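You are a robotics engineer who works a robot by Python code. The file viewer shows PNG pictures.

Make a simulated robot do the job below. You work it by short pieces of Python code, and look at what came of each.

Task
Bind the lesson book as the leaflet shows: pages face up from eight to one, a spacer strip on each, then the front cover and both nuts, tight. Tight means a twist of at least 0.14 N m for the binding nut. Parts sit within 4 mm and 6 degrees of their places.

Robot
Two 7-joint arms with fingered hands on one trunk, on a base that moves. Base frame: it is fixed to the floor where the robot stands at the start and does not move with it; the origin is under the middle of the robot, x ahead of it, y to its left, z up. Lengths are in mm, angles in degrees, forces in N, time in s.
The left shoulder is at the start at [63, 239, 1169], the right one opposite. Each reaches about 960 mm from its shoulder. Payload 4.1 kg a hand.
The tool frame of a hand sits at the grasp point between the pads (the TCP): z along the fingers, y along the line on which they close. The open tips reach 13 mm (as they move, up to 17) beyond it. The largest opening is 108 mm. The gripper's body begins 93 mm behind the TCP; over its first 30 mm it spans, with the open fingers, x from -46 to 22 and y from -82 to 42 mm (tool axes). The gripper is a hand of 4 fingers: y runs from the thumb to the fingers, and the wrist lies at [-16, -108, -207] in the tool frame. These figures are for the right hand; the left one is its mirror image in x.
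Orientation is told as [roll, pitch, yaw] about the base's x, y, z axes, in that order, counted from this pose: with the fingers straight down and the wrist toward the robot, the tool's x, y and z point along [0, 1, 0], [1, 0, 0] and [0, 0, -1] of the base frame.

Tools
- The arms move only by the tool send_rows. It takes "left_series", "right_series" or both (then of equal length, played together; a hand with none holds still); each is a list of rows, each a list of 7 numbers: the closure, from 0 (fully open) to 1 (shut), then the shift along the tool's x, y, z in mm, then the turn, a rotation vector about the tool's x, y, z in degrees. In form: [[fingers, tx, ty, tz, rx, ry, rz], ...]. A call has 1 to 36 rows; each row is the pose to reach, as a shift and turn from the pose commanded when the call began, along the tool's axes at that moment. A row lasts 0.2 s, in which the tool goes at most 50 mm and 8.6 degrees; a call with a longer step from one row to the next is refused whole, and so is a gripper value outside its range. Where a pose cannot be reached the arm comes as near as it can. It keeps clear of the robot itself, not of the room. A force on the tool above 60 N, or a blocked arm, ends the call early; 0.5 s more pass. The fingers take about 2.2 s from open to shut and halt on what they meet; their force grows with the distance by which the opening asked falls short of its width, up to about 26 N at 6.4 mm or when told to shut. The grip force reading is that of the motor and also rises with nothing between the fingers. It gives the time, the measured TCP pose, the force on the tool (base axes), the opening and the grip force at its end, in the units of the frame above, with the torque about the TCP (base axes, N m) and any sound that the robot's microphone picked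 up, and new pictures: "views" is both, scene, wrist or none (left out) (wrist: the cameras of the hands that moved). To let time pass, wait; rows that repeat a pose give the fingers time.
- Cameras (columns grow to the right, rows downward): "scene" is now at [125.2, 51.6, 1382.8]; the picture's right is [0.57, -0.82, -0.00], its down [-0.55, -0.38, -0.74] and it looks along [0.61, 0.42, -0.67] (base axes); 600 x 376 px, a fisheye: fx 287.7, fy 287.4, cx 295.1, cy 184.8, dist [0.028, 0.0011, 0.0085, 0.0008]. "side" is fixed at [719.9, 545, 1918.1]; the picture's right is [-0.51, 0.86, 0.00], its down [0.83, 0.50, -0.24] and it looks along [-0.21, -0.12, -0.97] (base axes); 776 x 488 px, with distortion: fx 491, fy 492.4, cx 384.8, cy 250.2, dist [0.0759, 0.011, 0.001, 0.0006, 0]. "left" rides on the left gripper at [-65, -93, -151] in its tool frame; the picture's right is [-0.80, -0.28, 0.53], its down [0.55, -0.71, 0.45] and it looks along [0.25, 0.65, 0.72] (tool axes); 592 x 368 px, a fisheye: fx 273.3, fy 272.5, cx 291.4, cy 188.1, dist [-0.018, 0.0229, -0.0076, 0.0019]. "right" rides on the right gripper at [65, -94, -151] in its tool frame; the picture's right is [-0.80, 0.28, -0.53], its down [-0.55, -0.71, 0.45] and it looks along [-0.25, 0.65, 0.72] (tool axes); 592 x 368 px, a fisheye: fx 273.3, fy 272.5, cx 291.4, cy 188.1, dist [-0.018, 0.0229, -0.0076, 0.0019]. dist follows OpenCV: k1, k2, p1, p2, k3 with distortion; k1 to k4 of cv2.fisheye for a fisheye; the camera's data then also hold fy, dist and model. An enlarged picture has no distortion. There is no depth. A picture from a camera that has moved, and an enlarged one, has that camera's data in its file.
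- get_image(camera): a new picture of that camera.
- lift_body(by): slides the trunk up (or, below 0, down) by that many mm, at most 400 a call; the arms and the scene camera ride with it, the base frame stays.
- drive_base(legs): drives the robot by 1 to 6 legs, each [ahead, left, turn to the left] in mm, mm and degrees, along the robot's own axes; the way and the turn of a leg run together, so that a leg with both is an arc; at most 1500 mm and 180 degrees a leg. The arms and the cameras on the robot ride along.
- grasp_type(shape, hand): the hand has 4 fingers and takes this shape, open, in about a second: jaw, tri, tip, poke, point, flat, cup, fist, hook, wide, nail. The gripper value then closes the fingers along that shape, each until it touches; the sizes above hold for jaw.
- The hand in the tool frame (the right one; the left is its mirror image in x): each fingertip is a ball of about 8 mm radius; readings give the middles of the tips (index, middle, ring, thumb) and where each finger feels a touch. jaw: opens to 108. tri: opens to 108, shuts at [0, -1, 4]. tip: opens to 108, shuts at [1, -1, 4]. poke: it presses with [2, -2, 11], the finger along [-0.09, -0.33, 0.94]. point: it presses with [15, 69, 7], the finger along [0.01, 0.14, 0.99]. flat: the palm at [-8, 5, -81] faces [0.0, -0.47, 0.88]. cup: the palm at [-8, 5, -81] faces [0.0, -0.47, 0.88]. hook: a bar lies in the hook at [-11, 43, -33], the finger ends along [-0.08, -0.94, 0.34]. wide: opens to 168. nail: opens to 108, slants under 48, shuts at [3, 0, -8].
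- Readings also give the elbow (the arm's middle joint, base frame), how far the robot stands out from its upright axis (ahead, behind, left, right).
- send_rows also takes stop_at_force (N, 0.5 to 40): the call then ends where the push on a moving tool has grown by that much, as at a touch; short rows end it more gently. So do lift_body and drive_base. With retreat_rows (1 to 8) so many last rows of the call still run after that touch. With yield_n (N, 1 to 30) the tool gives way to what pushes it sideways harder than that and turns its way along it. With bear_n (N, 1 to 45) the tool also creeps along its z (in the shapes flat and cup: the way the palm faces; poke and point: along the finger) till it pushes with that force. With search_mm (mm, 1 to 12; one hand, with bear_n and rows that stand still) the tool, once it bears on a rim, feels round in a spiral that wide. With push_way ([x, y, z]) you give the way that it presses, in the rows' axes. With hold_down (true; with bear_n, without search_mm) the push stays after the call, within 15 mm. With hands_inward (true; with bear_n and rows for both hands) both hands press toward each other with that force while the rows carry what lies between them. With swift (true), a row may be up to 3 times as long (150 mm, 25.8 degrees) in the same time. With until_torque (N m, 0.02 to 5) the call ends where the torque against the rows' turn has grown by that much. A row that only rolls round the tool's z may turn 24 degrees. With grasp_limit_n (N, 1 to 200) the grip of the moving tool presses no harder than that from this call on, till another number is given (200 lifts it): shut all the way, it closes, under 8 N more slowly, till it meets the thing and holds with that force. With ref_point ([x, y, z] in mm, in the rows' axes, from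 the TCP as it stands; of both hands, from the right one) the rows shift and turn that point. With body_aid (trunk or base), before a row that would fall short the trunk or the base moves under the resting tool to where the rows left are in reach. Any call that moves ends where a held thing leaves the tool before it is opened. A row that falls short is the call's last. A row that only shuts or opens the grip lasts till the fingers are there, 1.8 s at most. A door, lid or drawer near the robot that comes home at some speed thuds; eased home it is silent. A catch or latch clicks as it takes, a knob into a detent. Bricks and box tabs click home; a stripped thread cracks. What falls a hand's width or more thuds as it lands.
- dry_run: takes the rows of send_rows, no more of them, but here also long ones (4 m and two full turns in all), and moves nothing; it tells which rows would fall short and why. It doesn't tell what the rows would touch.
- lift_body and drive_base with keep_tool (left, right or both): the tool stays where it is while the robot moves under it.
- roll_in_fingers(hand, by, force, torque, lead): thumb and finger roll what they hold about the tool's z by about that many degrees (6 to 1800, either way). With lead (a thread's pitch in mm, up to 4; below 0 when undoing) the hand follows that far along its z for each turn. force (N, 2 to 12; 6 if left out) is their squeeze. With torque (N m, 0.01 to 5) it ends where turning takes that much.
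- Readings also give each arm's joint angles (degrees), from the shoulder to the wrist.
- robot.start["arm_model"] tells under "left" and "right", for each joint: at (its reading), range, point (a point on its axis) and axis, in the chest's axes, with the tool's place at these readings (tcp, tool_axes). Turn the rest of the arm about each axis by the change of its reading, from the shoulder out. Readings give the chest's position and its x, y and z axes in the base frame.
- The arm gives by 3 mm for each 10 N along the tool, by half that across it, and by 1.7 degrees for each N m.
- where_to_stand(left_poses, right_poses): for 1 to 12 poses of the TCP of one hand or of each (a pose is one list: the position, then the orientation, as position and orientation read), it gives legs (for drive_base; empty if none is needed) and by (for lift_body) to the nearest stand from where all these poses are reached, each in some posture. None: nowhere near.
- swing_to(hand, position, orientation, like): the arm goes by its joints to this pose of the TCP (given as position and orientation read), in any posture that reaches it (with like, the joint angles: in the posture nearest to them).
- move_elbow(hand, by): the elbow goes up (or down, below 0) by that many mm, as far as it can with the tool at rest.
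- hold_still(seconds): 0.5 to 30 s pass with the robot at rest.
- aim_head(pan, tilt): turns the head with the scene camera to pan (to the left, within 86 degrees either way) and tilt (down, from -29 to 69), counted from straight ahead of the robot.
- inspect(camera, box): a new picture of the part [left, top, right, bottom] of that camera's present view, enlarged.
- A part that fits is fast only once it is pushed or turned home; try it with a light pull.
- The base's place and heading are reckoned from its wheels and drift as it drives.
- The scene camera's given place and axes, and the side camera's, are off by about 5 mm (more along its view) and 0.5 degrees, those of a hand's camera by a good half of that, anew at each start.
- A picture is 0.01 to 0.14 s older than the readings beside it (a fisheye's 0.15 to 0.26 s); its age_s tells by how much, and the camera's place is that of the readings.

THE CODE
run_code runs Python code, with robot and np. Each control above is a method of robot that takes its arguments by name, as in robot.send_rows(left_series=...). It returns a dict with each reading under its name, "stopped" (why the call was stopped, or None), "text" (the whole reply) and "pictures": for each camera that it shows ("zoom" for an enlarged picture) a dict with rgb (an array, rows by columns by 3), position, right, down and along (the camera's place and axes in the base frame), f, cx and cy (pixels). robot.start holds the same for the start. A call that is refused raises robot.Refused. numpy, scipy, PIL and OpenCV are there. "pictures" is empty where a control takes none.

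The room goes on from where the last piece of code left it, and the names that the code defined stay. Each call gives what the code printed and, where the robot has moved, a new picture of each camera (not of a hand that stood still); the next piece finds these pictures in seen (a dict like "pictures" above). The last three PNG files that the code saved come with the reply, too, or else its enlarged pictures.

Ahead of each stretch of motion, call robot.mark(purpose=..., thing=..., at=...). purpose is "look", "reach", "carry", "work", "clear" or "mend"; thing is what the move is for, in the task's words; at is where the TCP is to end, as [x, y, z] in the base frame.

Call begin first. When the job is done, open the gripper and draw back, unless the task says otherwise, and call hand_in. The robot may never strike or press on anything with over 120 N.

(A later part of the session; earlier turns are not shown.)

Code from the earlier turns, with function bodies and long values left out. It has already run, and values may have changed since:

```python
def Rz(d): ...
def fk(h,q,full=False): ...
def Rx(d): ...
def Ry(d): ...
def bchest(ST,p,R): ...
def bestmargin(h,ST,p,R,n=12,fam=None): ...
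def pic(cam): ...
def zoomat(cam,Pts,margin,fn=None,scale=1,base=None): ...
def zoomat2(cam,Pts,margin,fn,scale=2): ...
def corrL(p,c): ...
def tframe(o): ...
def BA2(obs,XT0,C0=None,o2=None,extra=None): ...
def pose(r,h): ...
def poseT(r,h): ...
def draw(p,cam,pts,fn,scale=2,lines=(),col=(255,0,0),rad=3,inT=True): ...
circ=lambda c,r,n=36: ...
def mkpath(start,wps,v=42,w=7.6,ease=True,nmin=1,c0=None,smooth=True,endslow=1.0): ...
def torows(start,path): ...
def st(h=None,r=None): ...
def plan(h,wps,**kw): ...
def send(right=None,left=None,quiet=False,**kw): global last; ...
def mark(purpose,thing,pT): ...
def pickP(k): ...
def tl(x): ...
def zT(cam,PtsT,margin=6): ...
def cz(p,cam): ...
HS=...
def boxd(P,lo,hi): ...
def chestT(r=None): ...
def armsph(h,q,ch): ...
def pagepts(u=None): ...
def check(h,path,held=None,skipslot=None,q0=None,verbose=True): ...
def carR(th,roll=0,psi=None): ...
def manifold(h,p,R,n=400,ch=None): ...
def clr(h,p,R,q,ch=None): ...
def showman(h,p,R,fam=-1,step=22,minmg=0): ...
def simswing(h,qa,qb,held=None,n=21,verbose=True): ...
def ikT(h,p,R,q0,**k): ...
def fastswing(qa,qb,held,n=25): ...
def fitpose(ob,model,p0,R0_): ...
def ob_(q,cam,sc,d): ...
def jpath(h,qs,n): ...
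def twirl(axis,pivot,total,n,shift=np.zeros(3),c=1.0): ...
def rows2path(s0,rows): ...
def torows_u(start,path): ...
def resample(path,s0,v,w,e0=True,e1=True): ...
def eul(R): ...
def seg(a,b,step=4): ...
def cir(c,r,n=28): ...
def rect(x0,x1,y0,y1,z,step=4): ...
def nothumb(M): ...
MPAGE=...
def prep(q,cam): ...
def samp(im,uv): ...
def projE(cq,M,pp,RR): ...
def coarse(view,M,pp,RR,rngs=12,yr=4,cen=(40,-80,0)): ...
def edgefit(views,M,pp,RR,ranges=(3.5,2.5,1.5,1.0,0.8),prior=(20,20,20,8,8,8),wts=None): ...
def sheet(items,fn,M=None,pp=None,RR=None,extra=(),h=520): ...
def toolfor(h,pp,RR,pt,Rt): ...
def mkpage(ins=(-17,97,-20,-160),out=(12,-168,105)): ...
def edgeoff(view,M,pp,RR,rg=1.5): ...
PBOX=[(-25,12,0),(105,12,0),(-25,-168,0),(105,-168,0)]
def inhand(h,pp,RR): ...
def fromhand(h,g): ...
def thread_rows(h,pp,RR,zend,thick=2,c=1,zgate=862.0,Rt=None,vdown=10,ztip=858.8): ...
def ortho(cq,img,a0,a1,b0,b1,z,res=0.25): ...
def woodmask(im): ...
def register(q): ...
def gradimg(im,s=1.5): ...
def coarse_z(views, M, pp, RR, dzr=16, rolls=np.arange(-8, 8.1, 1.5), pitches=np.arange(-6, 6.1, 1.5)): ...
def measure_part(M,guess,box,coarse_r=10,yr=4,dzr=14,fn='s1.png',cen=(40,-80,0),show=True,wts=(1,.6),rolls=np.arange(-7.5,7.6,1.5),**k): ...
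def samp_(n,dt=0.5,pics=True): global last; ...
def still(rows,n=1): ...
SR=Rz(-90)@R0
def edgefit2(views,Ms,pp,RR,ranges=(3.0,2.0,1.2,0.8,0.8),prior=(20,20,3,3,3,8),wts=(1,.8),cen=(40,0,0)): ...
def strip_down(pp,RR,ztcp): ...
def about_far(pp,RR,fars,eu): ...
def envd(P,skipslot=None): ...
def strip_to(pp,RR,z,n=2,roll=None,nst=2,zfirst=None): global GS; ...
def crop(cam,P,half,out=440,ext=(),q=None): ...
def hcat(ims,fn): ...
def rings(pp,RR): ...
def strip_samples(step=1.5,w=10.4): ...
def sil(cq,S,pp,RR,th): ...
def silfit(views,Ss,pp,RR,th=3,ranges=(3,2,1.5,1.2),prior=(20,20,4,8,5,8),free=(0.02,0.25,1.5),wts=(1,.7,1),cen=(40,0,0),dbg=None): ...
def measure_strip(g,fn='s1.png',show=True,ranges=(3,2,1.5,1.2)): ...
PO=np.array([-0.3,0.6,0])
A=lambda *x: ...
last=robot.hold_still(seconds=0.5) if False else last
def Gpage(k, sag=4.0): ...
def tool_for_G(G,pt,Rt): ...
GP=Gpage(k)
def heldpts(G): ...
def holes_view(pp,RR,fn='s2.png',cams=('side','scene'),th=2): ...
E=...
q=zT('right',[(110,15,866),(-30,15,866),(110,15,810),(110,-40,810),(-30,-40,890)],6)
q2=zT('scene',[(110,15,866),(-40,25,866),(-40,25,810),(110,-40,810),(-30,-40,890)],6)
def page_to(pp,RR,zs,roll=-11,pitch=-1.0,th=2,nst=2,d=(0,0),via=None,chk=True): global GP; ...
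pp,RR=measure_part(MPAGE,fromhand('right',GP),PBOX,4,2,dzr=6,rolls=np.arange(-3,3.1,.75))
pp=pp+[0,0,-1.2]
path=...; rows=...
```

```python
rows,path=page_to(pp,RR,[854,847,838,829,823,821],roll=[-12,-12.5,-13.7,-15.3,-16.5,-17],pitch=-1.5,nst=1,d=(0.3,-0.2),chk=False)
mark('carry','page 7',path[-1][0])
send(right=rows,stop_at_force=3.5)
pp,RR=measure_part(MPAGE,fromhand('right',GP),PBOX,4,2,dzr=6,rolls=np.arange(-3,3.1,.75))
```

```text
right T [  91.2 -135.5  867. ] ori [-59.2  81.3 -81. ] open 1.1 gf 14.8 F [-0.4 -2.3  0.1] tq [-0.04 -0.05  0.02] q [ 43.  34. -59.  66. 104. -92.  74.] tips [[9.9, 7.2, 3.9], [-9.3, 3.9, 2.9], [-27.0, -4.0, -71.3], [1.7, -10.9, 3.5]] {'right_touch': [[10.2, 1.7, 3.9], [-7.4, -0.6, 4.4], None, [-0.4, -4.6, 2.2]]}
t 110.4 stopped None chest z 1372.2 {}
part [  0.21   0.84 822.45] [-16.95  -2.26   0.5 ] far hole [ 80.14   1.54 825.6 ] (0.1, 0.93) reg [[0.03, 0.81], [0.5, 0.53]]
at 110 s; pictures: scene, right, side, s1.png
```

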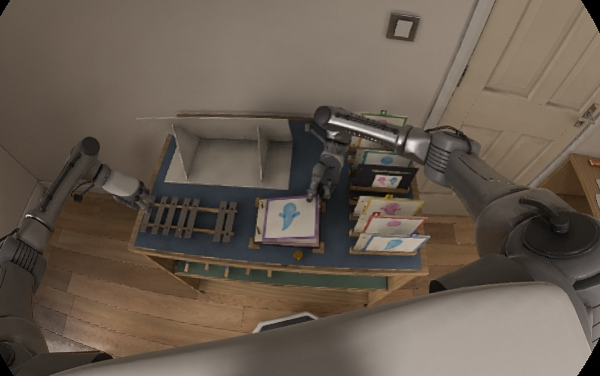

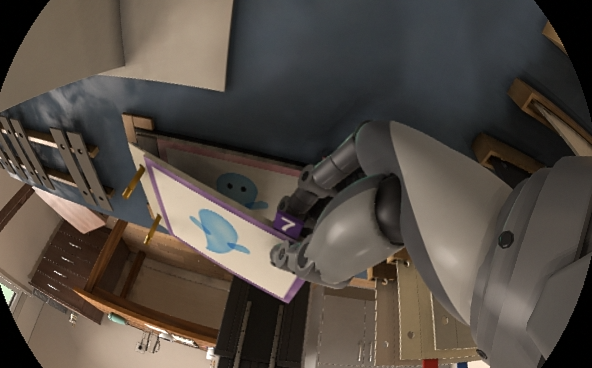

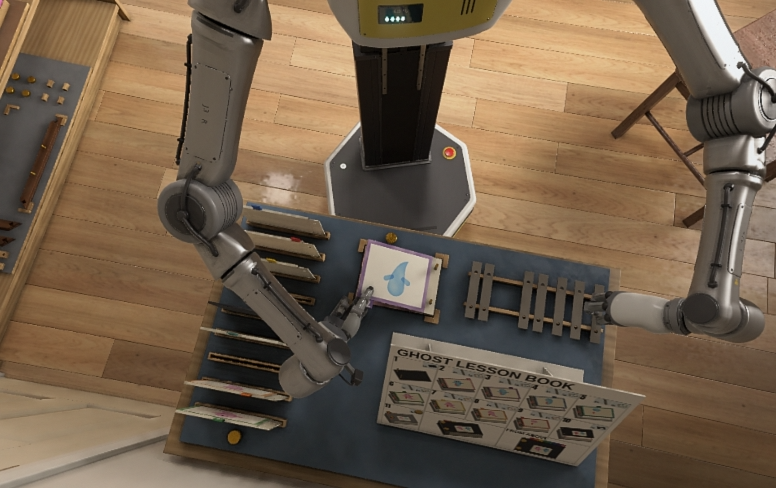

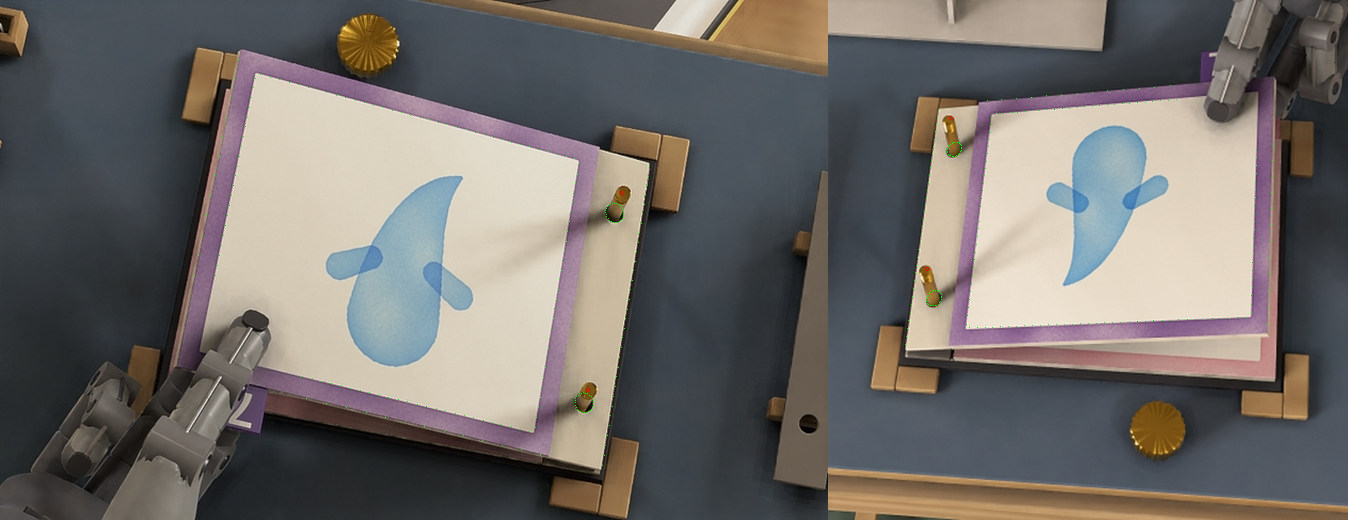

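```python
nstack=2
sR=poseT(last,'right'); p,R=sR
relR=[(p,R,.87),(p+[3,0,0],R,.85),(p+[14,0,0],R,.85),(p+[30,0,1],R,.85),(p+[46,0,3],R,.85),(p+[54,0,8],R,.85)]
q=check('right',relR)
k='6'; P=pickP(k)
wps=[(A(140,-150,930),carR(88,8),.8),(A(90,-240,1005),carR(75,4),.76),(A(20,-350,1015),carR(40,0),.76),(P+[0,0,62],carR(4),.76),(P+[0,0,48],carR(0),.76)]
ret=mkpath(relR[-1][:2],wps,c0=.85,v=42,w=7.5)
print(); q=check('right',ret,q0=q)
print(robot.dry_run(right_series=torows(sR,relR+ret+[(P,carR(0),.78)]))['text'][:600])
```

```text
0 [  91. -135.  867.] [ 44.  34. -60.  65. 105. -92.  73.] err 0.0 hand 16 ('stack2', 6) held 99 
1 [  94. -135.  867.] [ 45.  34. -62.  64. 106. -91.  73.] err 0.0 hand 17 ('stack2', 6) held 99 
2 [ 105. -135.  867.] [ 47.  33. -62.  60. 107. -92.  70.] err 0.0 hand 24 ('stack', 6) held 99 
3 [ 121. -135.  868.] [ 49.  31. -63.  54. 107. -93.  67.] err 0.0 hand 25 ('pg2', 22) held 99 
4 [ 137. -135.  870.] [ 51.  28. -63.  46. 108. -95.  64.] err 0.0 hand 23 ('pg2', 22) held 99 
5 [ 145. -135.  875.] [ 52.  27. -64.  44. 108. -96.  62.] err 0.0 hand 27 ('pg2', 22) held 99 

0 [ 144. -139.  894.] [ 53.  31. -64.  50. 110. -96.  65.] err 0.0 hand 38 ('pg5', 16) held 99 
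1 [ 141. -148.  926.] [ 53.  36. -65.  59. 112. -96.  68.] err 0.0 hand 35 ('pg5', 15) held 99 
2 [ 131. -169.  958.] [ 53.  44. -65.  73. 114. -94.  73.] err 0.0 hand 24 ('pgC', 11) held 99 
3 [ 116. -196.  982.] [ 52.  53. -65.  85. 115. -89.  75.] err 0.0 hand 27 ('pgC', 11) held 99 
4 [  98. -226. 1001.] [ 50.  61. -65.  97. 113. -84.  76.] err 0.0 hand 44 ('pgC', 10) held 99 
5 [  79. -258. 1008.] [ 47.  69. -64. 108. 109. -78.  77.] err 0.0 hand 54 ('pg3', 4) held 99 
6 [  64. -283. 1011.] [ 44.  76. -64. 117. 104. -71.  77.] err 0.0 hand 50 ('tab3', 6) held 99 
7 [  50. -305. 1013.] [ 41.  82. -64. 125.  97. -65.  79.] err 0.0 hand 44 ('tab3', 6) held 99 
8 [  37. -325. 1014.] [ 37.  88. -64. 132.  88. -58.  81.] err 0.0 hand 47 ('tab3', 6) held 99 
9 [  25. -342. 1015.] [ 31.  94. -64. 138.  77. -50.  85.] err 0.0 hand 54 ('tab3', 6) held 99 
10 [  13. -359. 1015.] [ 24.  99. -64. 143.  62. -43.  91.] err 0.0 hand 61 ('tab1', 0) held 99 
11 [   0. -377. 1011.] [ 15. 104. -65. 144.  40. -36. 101.] err 17.3 hand 53 ('tab6', 1) held 99 
12 [ -12. -394. 1005.] [  4. 107. -65. 144.  12. -30. 119.] err 3.6 hand 43 ('tab6', 1) held 99 
13 [ -23. -407.  997.] [ -5. 107. -65. 141. -17. -29. 139.] err 0.0 hand 34 ('tab6', 1) held 99 
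14 [ -29. -415.  986.] [-11. 105. -64. 138. -36. -34. 151.] err 0.0 hand 26 ('tab6', 1) held 99 
15 [ -30. -417.  976.] [-15. 102. -63. 136. -44. -39. 153.] err 0.0 hand 19 ('tab6', 1) held 99 
16 [ -30. -417.  965.] [-17.  99. -61. 134. -47. -41. 153.] err 0.0 hand 9 ('tab6', 0) held 99 
every row is in reach
right fingertips at the last pose, as now bent (base frame): [[582.0, 138.0, 916.0], [586.0, 120.0, 911.0], [592.0, 78.0, 975.0], [568.0, 124.0, 914.0]]
at 110 s; pictures: scene, side
```

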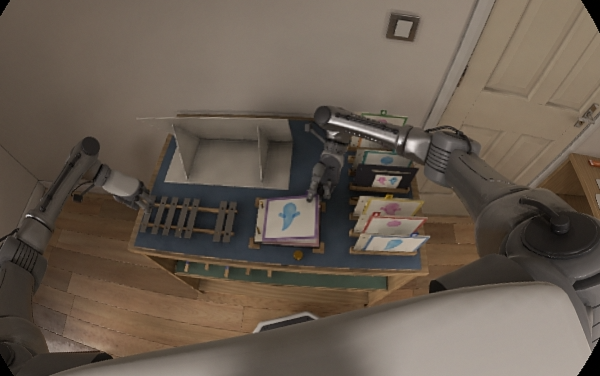

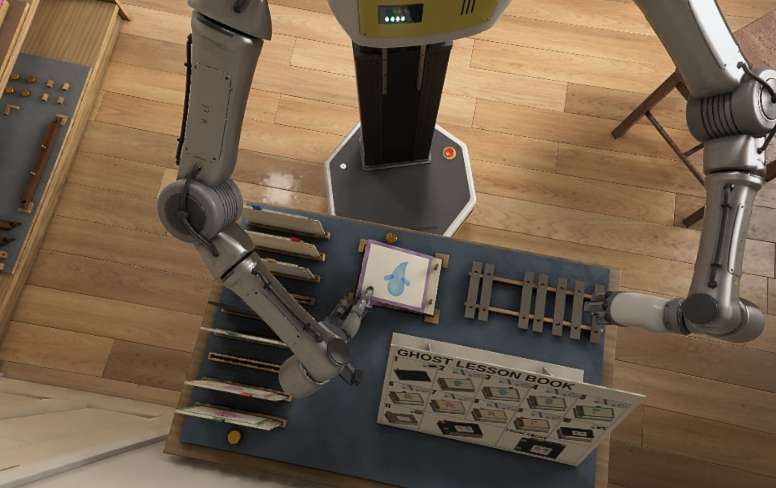

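```python
ch=chestT(); qq=np.array(last['right_joint angles'],float); _,_,Pj,Aj=fk('right',qq,True); print((Pj@ch[1].T+ch[0]).round())
def show(h,path,**k):
    import io,contextlib
    b=io.StringIO()
    with contextlib.redirect_stdout(b): q=check(h,path,**k)
    print(b.getvalue().replace('  ',' ').replace('. ',' ').replace('.]',']').replace('err 0.0 ','')); return q
q=check('right',relR,verbose=False)
wps=[(A(140,-150,930),carR(88,8),.8),(A(105,-250,1000),carR(75,4),.76),(A(55,-385,1000),carR(42,0),.76),(P+[8,-8,62],carR(8),.76),(P+[0,0,48],carR(0),.76)]
ret=mkpath(relR[-1][:2],wps,c0=.85,v=42,w=7.5)
q=show('right',ret,q0=q)
```

```text
[[-298. -284. 1372.]
 [-261. -347. 1378.]
 [-172. -376. 1311.]
 [  44. -413. 1154.]
 [ 120. -350. 1106.]
 [ 272. -212.  993.]
 [ 232. -201.  957.]]
0 [ 144 -138 894] [ 53 31 -64 50 110 -96 65] hand 39 ('pg5', 16) held 99 
1 [ 141 -148 926] [ 53 36 -65 60 112 -96 68] hand 35 ('pg5', 15) held 99 
2 [ 133 -171 957] [ 53 44 -65 72 114 -94 72] hand 23 ('pgC', 11) held 99 
3 [ 122 -200 981] [ 52 52 -65 84 115 -90 74] hand 25 ('pgC', 11) held 99 
4 [ 111 -234 997] [ 50 60 -65 94 114 -85 74] hand 41 ('pgC', 10) held 99 
5 [ 98 -271 1000] [ 47 68 -64 103 110 -79 73] hand 51 ('pgC', 10) held 99 
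6 [ 87 -307 1000] [ 44 76 -64 111 105 -73 71] hand 40 ('tab3', 1) held 99 
7 [ 78 -337 1000] [ 40 82 -63 118 100 -66 70] hand 34 ('tab3', 1) held 99 
8 [ 68 -363 1000] [ 35 89 -63 124 93 -57 70] hand 38 ('tab3', 1) held 99 
9 [ 57 -382 1000] [ 30 95 -63 130 84 -49 73] hand 43 ('tab3', 0) held 99 
10 [ 43 -395 999] [ 24 100 -64 136 70 -40 80] hand 52 ('tab3', 0) held 99 
11 [ 25 -407 996] [ 15 104 -65 139 47 -31 93] hand 47 ('pg1', 1) held 99 
12 [  7 -416 992] [ 3 106 -64 139 15 -25 115] hand 43 ('tab6', 2) held 99 
13 [ -10 -422 986] [ -7 107 -62 137 -17 -25 140] hand 33 ('tab6', 2) held 99 
14 [ -22 -425 979] [-14 105 -60 135 -37 -32 152] hand 24 ('tab6', 0) held 99 
15 [ -28 -421 971] [-18 101 -59 135 -44 -38 153] hand 15 ('tab6', 0) held 99 
16 [ -30 -417 965] [-20 98 -58 134 -46 -41 152] hand 9 ('tab6', 0) held 99
at 110 s; pictures: none, as the robot has not moved
```

```python
sL=poseT(last,'left')
SB={7:367.1,6:324.4,5:285.8,4:243.6,3:211.6}
pathL=mkpath(sL,[(A(26,SB[7],819.4),SR,.765)],c0=.765,v=9)
print(len(pathL))
mark('clear','page 7',relR[-1][0])
send(right=torows(sR,relR),left=torows(sL,pathL))
mark('reach','spacer strip',(26,SB[7],819.4))
send(left=[[1,0,0,0,0,0,0]]*1,grasp_limit_n=10)
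pp,RR=measure_part(MPAGE,(A(0,0.6,813.2),np.eye(3)),PBOX,4,2,dzr=4,rolls=np.arange(-3,3.1,.75))
```

```text
6
left T [ 27.1 365.1 820. ] ori [  0.1   0.  -89.7] open 25.8 gf 0.0 F [-0.3 -0.5 -0.2] tq [-0.02 -0.02  0.  ] q [ 36.  42. -41.  63.  94. -81. -99.] tips [[-8.9, 19.9, 4.1], [8.6, 20.5, 3.9], [27.7, -7.1, -57.9], [0.7, -21.3, 2.4]] {}
right T [ 145.3 -135.   872.3] ori [-59.5  81.2 -81.4] open 17.2 gf 0.0 F [0.4 0.4 0.1] tq [0.01 0.04 0.  ] q [ 50.  27. -58.  46. 103. -98.  64.] tips [[10.0, 14.4, 3.6], [-9.9, 15.6, 3.8], [-26.7, -7.2, -60.5], [0.3, -16.9, 2.7]] {}
t 112.7 stopped None chest z 1372.2 {}
left T [ 27.3 364.7 819.7] ori [  0.1   0.  -89.8] open 16.6 gf 10.1 F [-0.4  0.4  1. ] tq [-0.01  0.   -0.02] q [ 36.  42. -41.  63.  94. -81. -99.] tips [[-9.5, 14.6, 6.0], [10.7, 15.3, 3.9], [26.9, -7.3, -64.9], [0.2, -17.3, 3.0]] {'left_touch': [[-10.9, 8.6, 5.6], [9.6, 10.3, 3.8], None, [-0.1, -10.5, 4.1]]}
t 114.0 stopped None chest z 1372.2 {}
part [  0.22   0.13 813.37] [ 0.22 -0.04  1.13] far hole [ 80.21   1.7  813.42] (0.12, 0.89) reg [[0.21, 0.81], [0.67, 0.61]]
at 114 s; pictures: scene, right, left, side, s1.png
```

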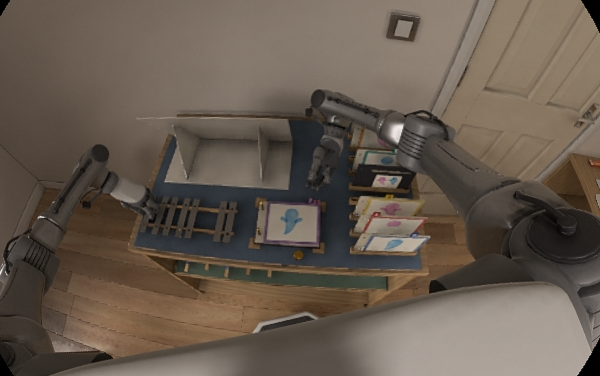

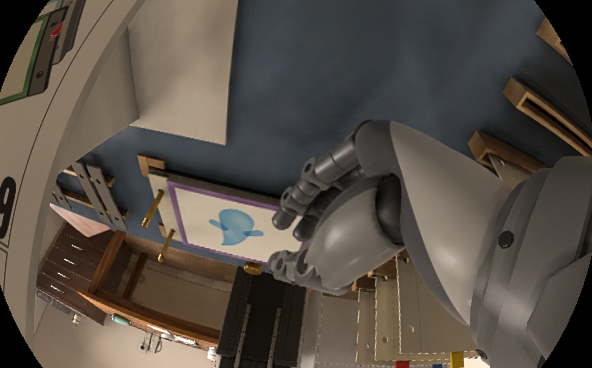

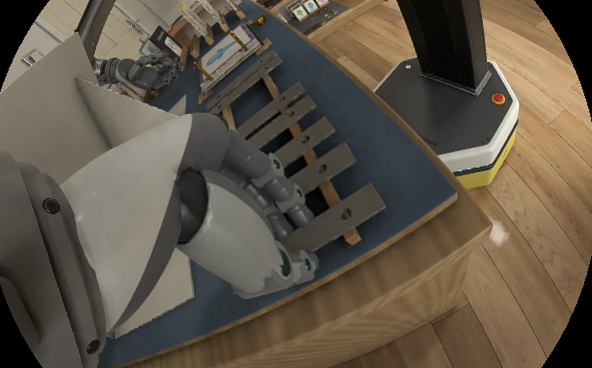

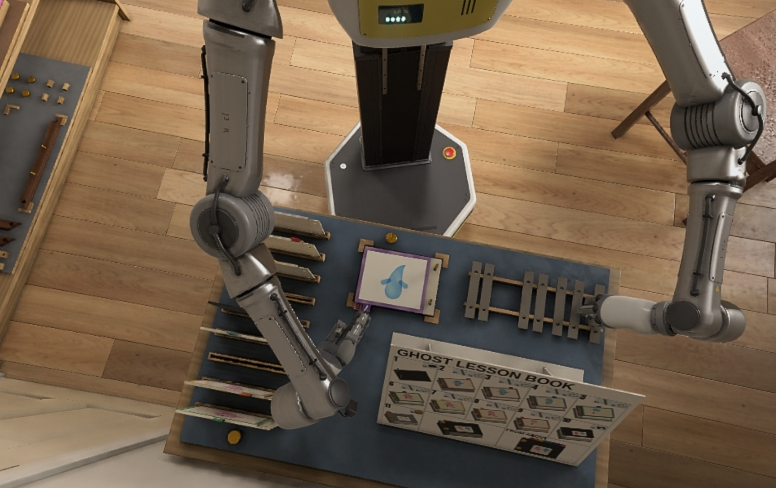

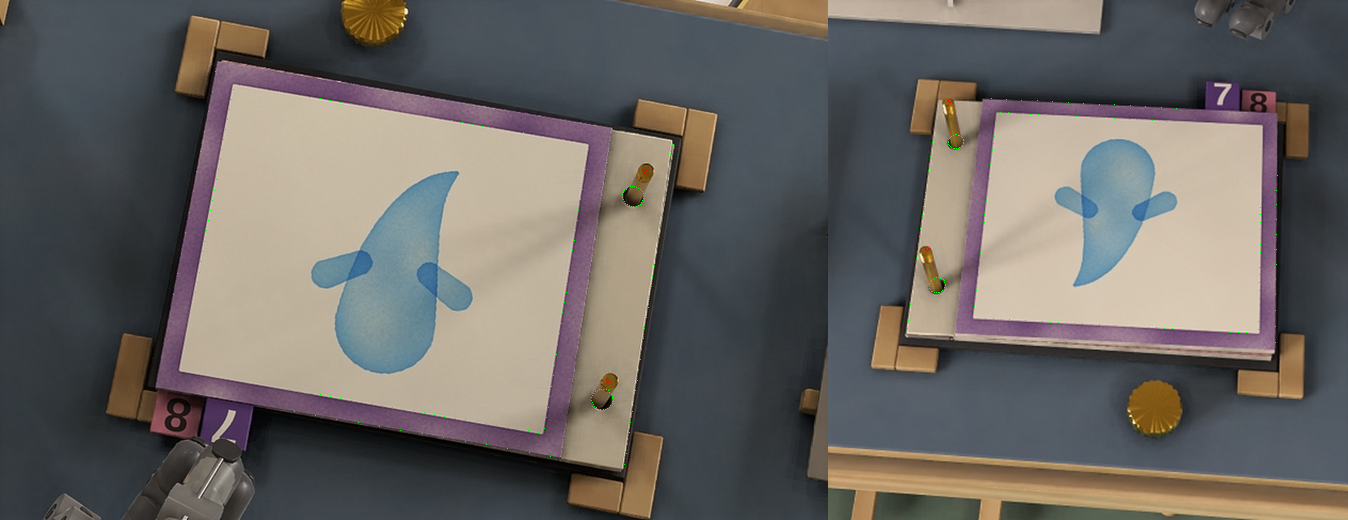

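```python
def Gstrip(a_near=-10.2,ztop=816.6):
    p,R=poseT(last,'left'); t=last['left_touch']; ys=[x[1] for x in t[:2] if x is not None]; ym=(np.mean(ys)+t[3][1])/2
    near=R.T@(A(a_near,p[1],ztop)-p); near[1]=ym
    return near,R.T@Rz(0)
GS=Gstrip(); print(GS[0])
def strip_carry(GS,zh=866.5):
    sL=poseT(last,'left'); p,R=sL; ph,Rh=tool_for_G(GS,(PO[0],PO[1],zh),np.eye(3))
    wps=[(p+[0,-2,22],R,1),(A(p[0]+3,p[1]-min(70,.35*p[1]),868),R,1),(ph+[0,min(45,.3*p[1]),14],Rh,1),(ph,Rh,1)]
    return sL,mkpath(sL,wps,c0=1,v=38,endslow=.6)
sL,pathL=strip_carry(GS)
sR=poseT(last,'right'); k='6'; P=pickP(k)
wps=[(A(140,-150,930),carR(88,8),.8),(A(105,-250,1000),carR(75,4),.76),(A(55,-385,1000),carR(42,0),.76),(P+[8,-8,62],carR(8),.76),(P+[0,0,48],carR(0),.76)]
ret=mkpath(sR,wps,c0=.85,v=42,w=7.5)
print(len(pathL),len(ret)); show('left',pathL)
print(robot.dry_run(right_series=torows(sR,ret))['text'][:60])
mark('carry','spacer strip',pathL[-1][0])
send(left=torows(sL,pathL),right=torows(sR,ret))
pp,RR=measure_strip(fromhand('left',GS))
```

```text
[-37.54  -0.53   3.03]
13 17
0 [ 27 364 837] [ 37 44 -41 65 96 -81 -98] hand 23 ('table', 0) held 99 
1 [ 28 343 857] [ 36 46 -41 73 96 -80 -92] hand 43 ('table', 0) held 99 
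2 [ 30 309 866] [ 35 46 -43 80 95 -78 -86] hand 52 ('table', 0) held 99 
3 [ 31 274 871] [ 35 46 -44 85 94 -76 -80] hand 57 ('table', 0) held 99 
4 [ 32 239 874] [ 35 45 -46 90 92 -73 -75] hand 60 ('table', 0) held 99 
5 [ 34 203 877] [ 35 44 -48 94 90 -72 -70] hand 63 ('table', 0) held 99 
6 [ 35 168 880] [ 36 42 -50 97 87 -70 -65] hand 66 ('table', 0) held 99 
7 [ 36 133 882] [ 36 40 -52 99 84 -68 -60] hand 68 ('table', 0) held 99 
8 [ 37 98 883] [ 37 38 -55 101 81 -67 -55] hand 69 ('table', 0) held 99 
9 [ 37 62 884] [ 38 35 -57 102 78 -66 -51] hand 52 ('posts', 0) held 99 
10 [ 37 27 880] [ 38 32 -59 103 75 -65 -47] hand 24 ('posts', 0) held 99 
11 [ 37  8 873] [ 38 30 -61 102 73 -64 -46] hand 14 ('posts', 0) held 99 
12 [ 37  0 870] [ 39 29 -62 101 73 -63 -45] hand 13 ('posts', 0) held 99 

every row is in reach
right fingertips at the last pose, as 
left T [ 29.1 350.1 850.8] ori [  0.    0.  -89.8] open 2.0 gf 0.1 F [ 1.3 -0.2 -0.9] tq [-0.02 -0.    0.03] q [ 35.  46. -41.  73.  95. -80. -92.] tips [[-10.2, 7.7, 4.4], [9.2, 9.3, 4.2], [27.1, -8.1, -59.8], [-0.9, -10.9, 3.4]] {}
right T [ 141.7 -142.8  916.5] ori [-57.2  81.1 -77. ] open 25.0 gf 0.0 F [-0.5  0.6 -0.2] tq [-0.04  0.    0.04] q [ 50.  35. -58.  60. 106. -99.  70.] tips [[9.5, 20.4, 4.3], [-10.2, 20.8, 4.5], [-26.7, -7.2, -60.5], [-1.4, -21.9, 3.5]] {}
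t 115.2 stopped stopped in row 4 (left hand): the held thing left the tool; the commanded pose is now the measured one chest z 1374.4 {}
strip [ -8.6 350.3 849.1] [-1.04 -0.8  -1.79] far hole [ 71.36 347.81 850.21] [(0, None), (26, 0.03), (41, 0.01)] offs [[-0.0, 0.0, 0.0], [0.3, -0.4, 0.1]]
at 115 s; pictures: scene, right, left, side, s1.png
```

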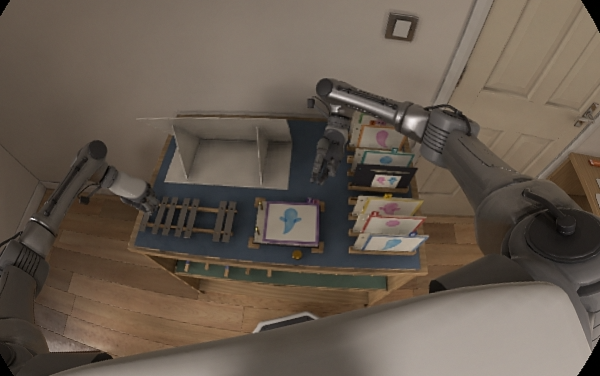

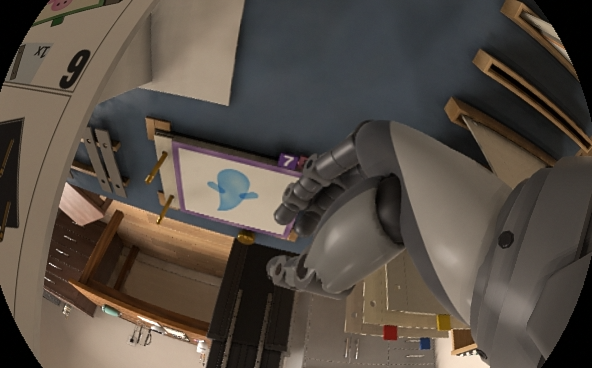

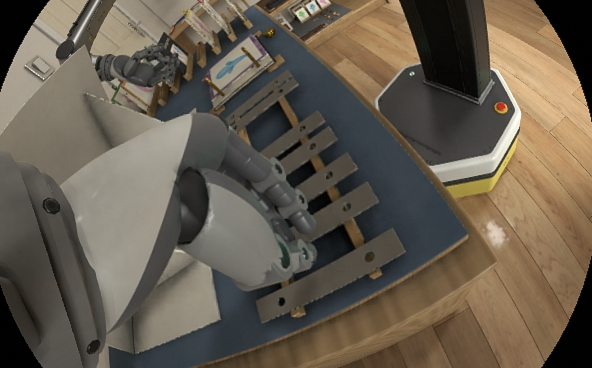

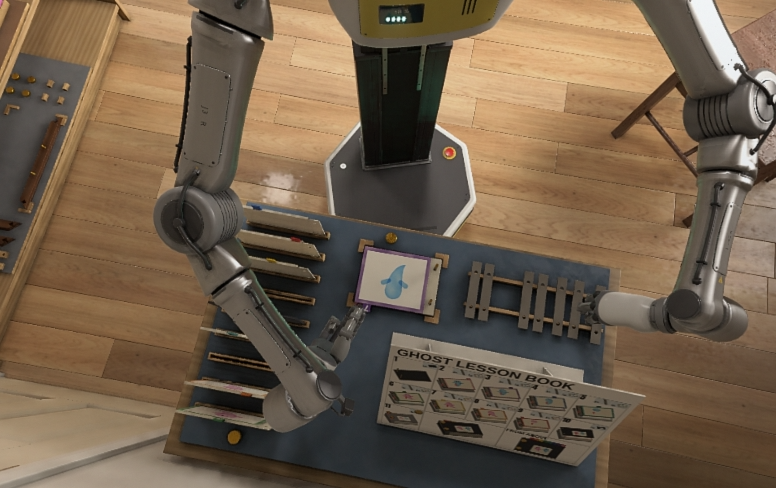

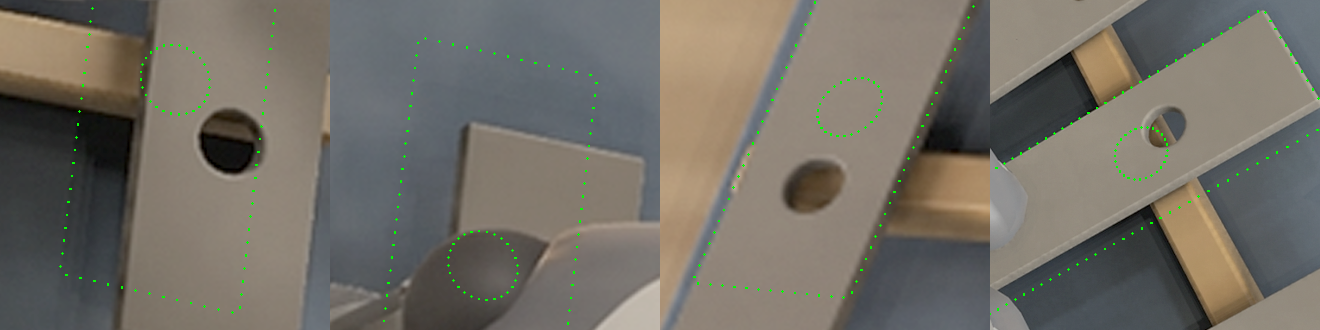

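```python
q=zT('side',[(-40,80,816),(100,395,816)],10)
ex=[(np.array([(a,b,816.6) for a in np.linspace(-35.2,94.8,14) for b in (bb-10.4,bb+10.4)]),(0,255,0)) for bb in (93.1,123,211.6,243.6,285.8,324.4,367.1)]
q2=zT('scene',[(-40,80,816),(100,395,816),(-40,395,816),(100,80,816)],10)
hcat([crop('side',(30,235,816),165,700,ex,q),crop('scene',(30,300,816),110,700,ex,q2)],'s1.png')
```

```text
at 115 s; pictures: s1.png
```

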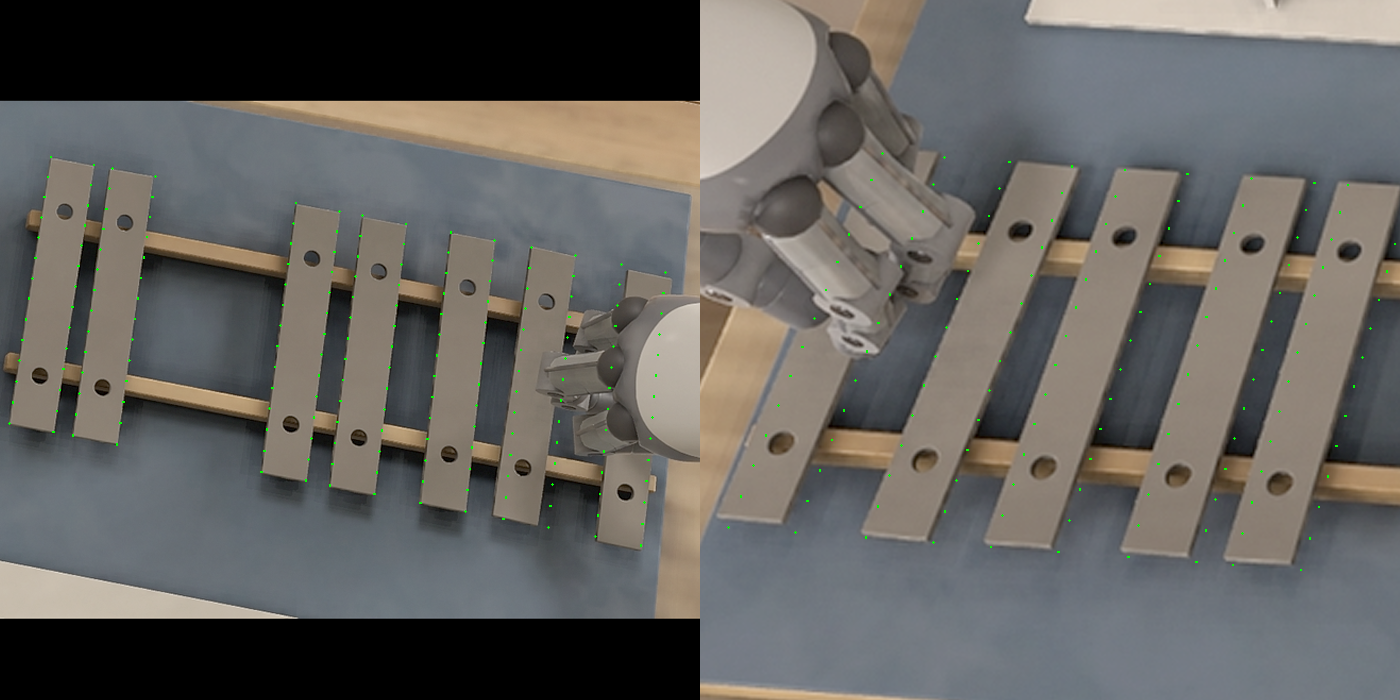

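```python
sL=poseT(last,'left'); p,R=sL
Rs=Rz(-0.6)@SR
pathL=[(A(28,360,850),Rs,.78),(A(27.5,367,843),Rs,.77),(A(27.5,367.3,832),Rs,.77),(A(27.5,367.3,823),Rs,.77),(A(27.5,367.3,818.2),Rs,.77)]
mark('mend','spacer strip',pathL[-1][0])
send(left=still(torows(sL,pathL),1),stop_at_force=4)
E=[]
hcat([crop('left',(20,367,816),45,600,E),crop('scene',(25,362,822),45,600,E)],'s1.png')
```

```text
left T [ 25.7 366.2 820.7] ori [  0.1   0.2 -90.3] open 22.9 gf 0.0 F [ 0.6 -0.4  0. ] tq [0.   0.01 0.  ] q [  36.   42.  -41.   63.   94.  -80. -100.] tips [[-10.4, 19.1, 4.6], [9.4, 19.9, 4.2], [27.1, -8.1, -59.8], [1.1, -20.7, 2.3]] {}
t 117.3 stopped None chest z 1373.2 {}
at 117 s; pictures: scene, left, side, s1.png
```

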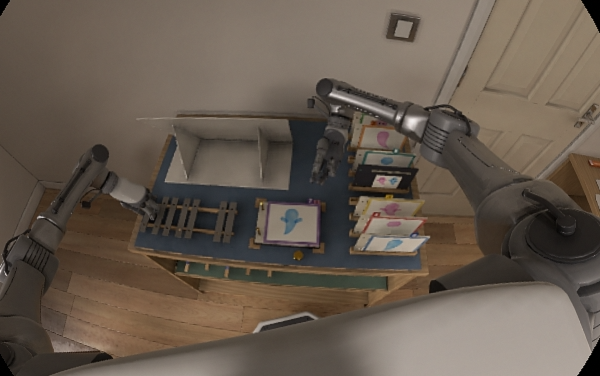

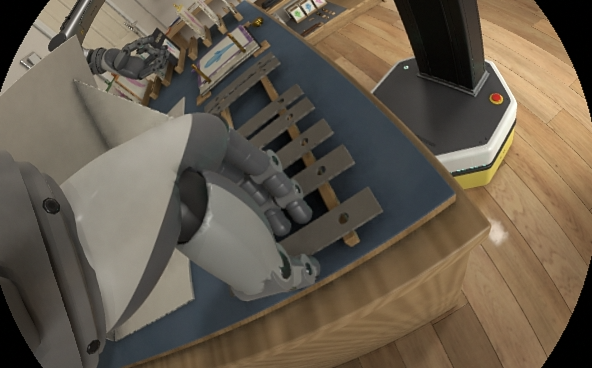

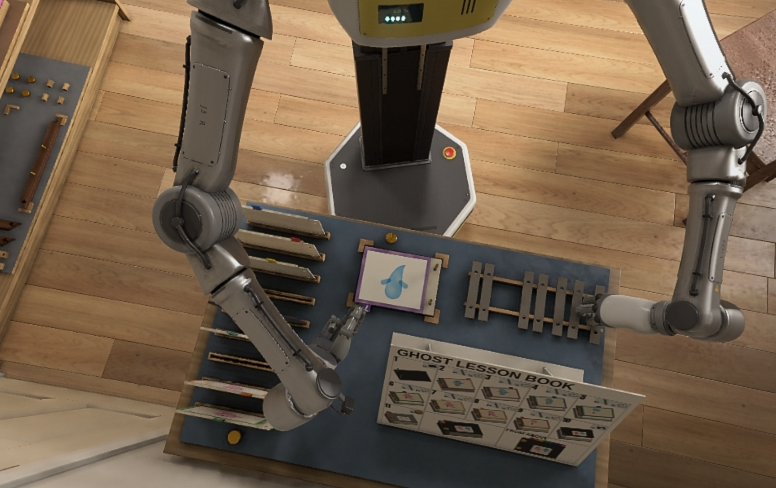

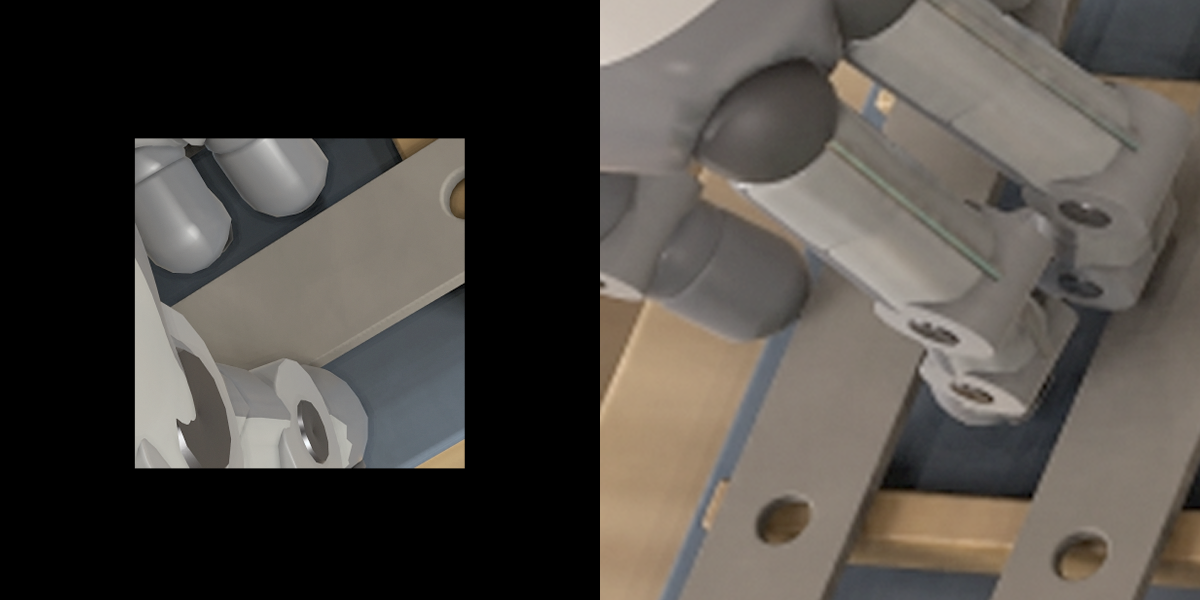

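```python
sL=poseT(last,'left'); p,R=sL
mark('mend','spacer strip',p+[1.5,0.8,-3.5])
r=torows(sL,[(p+[1.5,0.8,-3.5],R,.77)])
send(left=r+[[1]+r[0][1:]],grasp_limit_n=6)
q=zT('left',[(-40,345,816),(-40,390,816),(60,345,816),(60,390,816),(30,367,850)],10)
hcat([crop('left',(15,367,816),45,600,E,q),crop('scene',(25,362,822),45,600,E)],'s1.png')
```

```text
left T [ 27.3 366.7 817.9] ori [  0.2   0.  -90.3] open 16.0 gf 6.6 F [-0.   0.9  4.8] tq [-0.17 -0.04 -0.03] q [  37.   42.  -41.   61.   95.  -81. -101.] tips [[-10.3, 14.8, 5.3], [9.9, 15.2, 4.6], [26.1, -8.8, -61.9], [-0.7, -16.2, 2.9]] {'left_touch': [[-9.0, 9.8, 3.9], [9.5, 36.4, 0.9], None, [-0.6, -11.2, 3.6]]}
t 118.4 stopped None chest z 1373.1 {}
at 118 s; pictures: scene, left, side, s1.png
```

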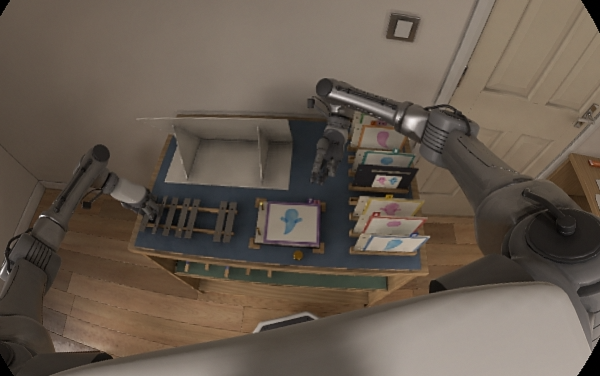

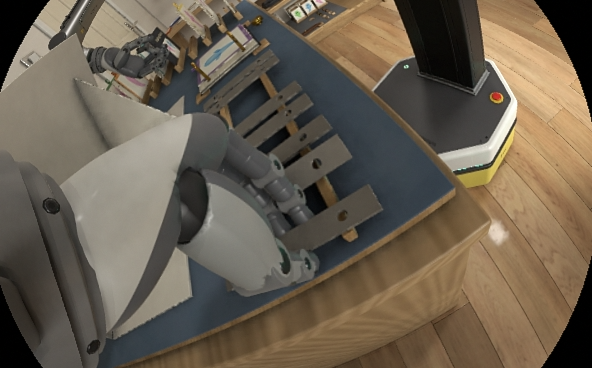

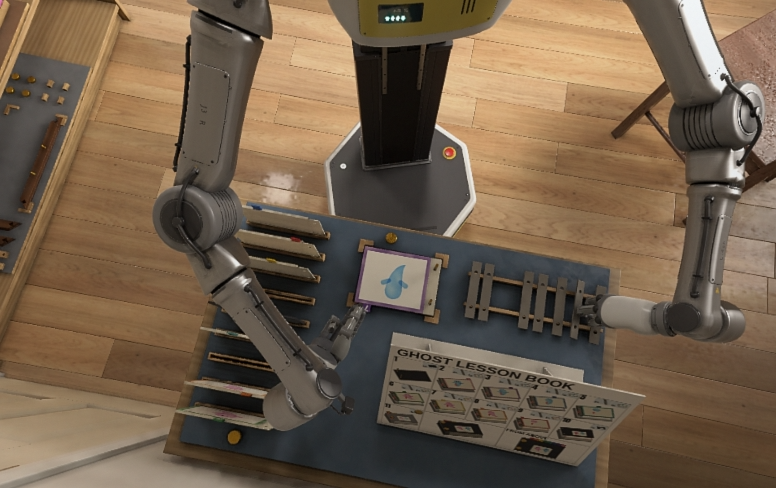

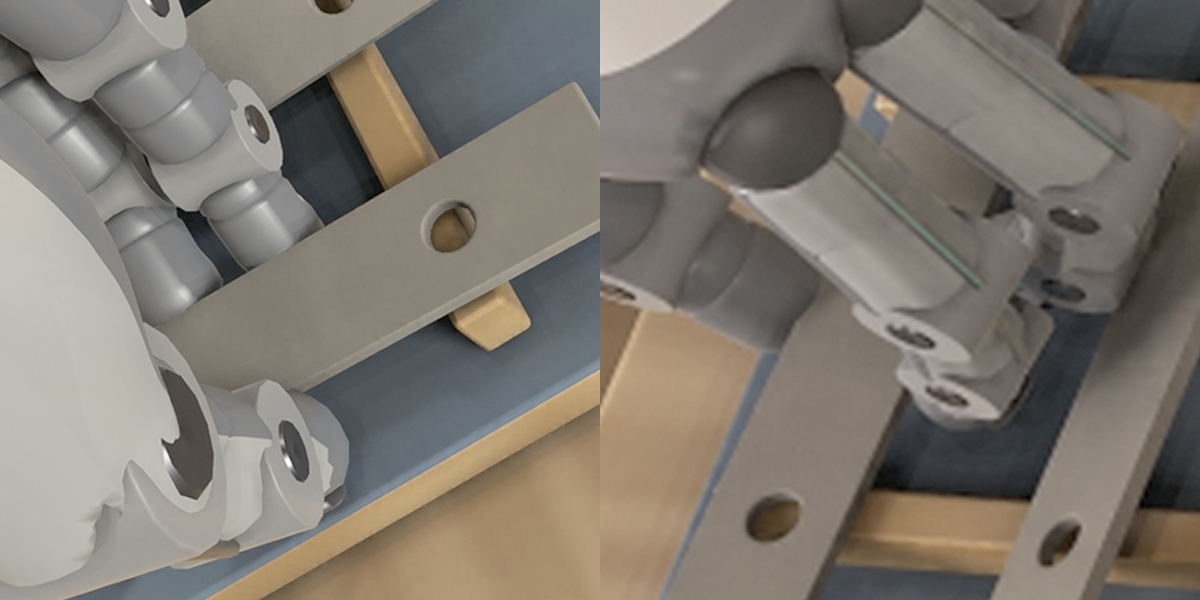

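```python
GS=Gstrip(a_near=-8.8,ztop=816.0); print(GS[0])
mark('carry','spacer strip',poseT(last,'left')[0]+[0,0,24])
send(left=[[1,0,0,-z,0,0,0] for z in (3,8,16,24,24)])
q=zT('left',[(-40,345,840),(-40,390,840),(60,345,840),(60,390,840),(30,367,870)],10)
hcat([crop('left',(15,367,838),55,600,E,q),crop('scene',(25,345,830),75,600,E,zT('scene',[(-40,290,816),(100,400,840),(-40,400,840),(100,290,816)],8))],'s1.png')
```

```text
[-36.11   5.95   1.77]
left T [ 27.3 365.5 839.2] ori [  0.2   0.3 -90.3] open 16.6 gf 5.8 F [-1.2 -0.8  0.4] tq [-0.01  0.03 -0.02] q [ 36.  44. -40.  67.  95. -82. -97.] tips [[-10.0, 15.1, 4.5], [9.9, 15.2, 4.6], [28.0, -4.3, -70.2], [-0.7, -16.2, 2.9]] {'left_touch': [[-9.3, 9.1, 3.4], [10.3, 9.7, 4.2], None, [-0.1, -10.9, 2.4]]}
t 120.0 stopped None chest z 1373.2 {}
at 120 s; pictures: scene, left, side, s1.png
```

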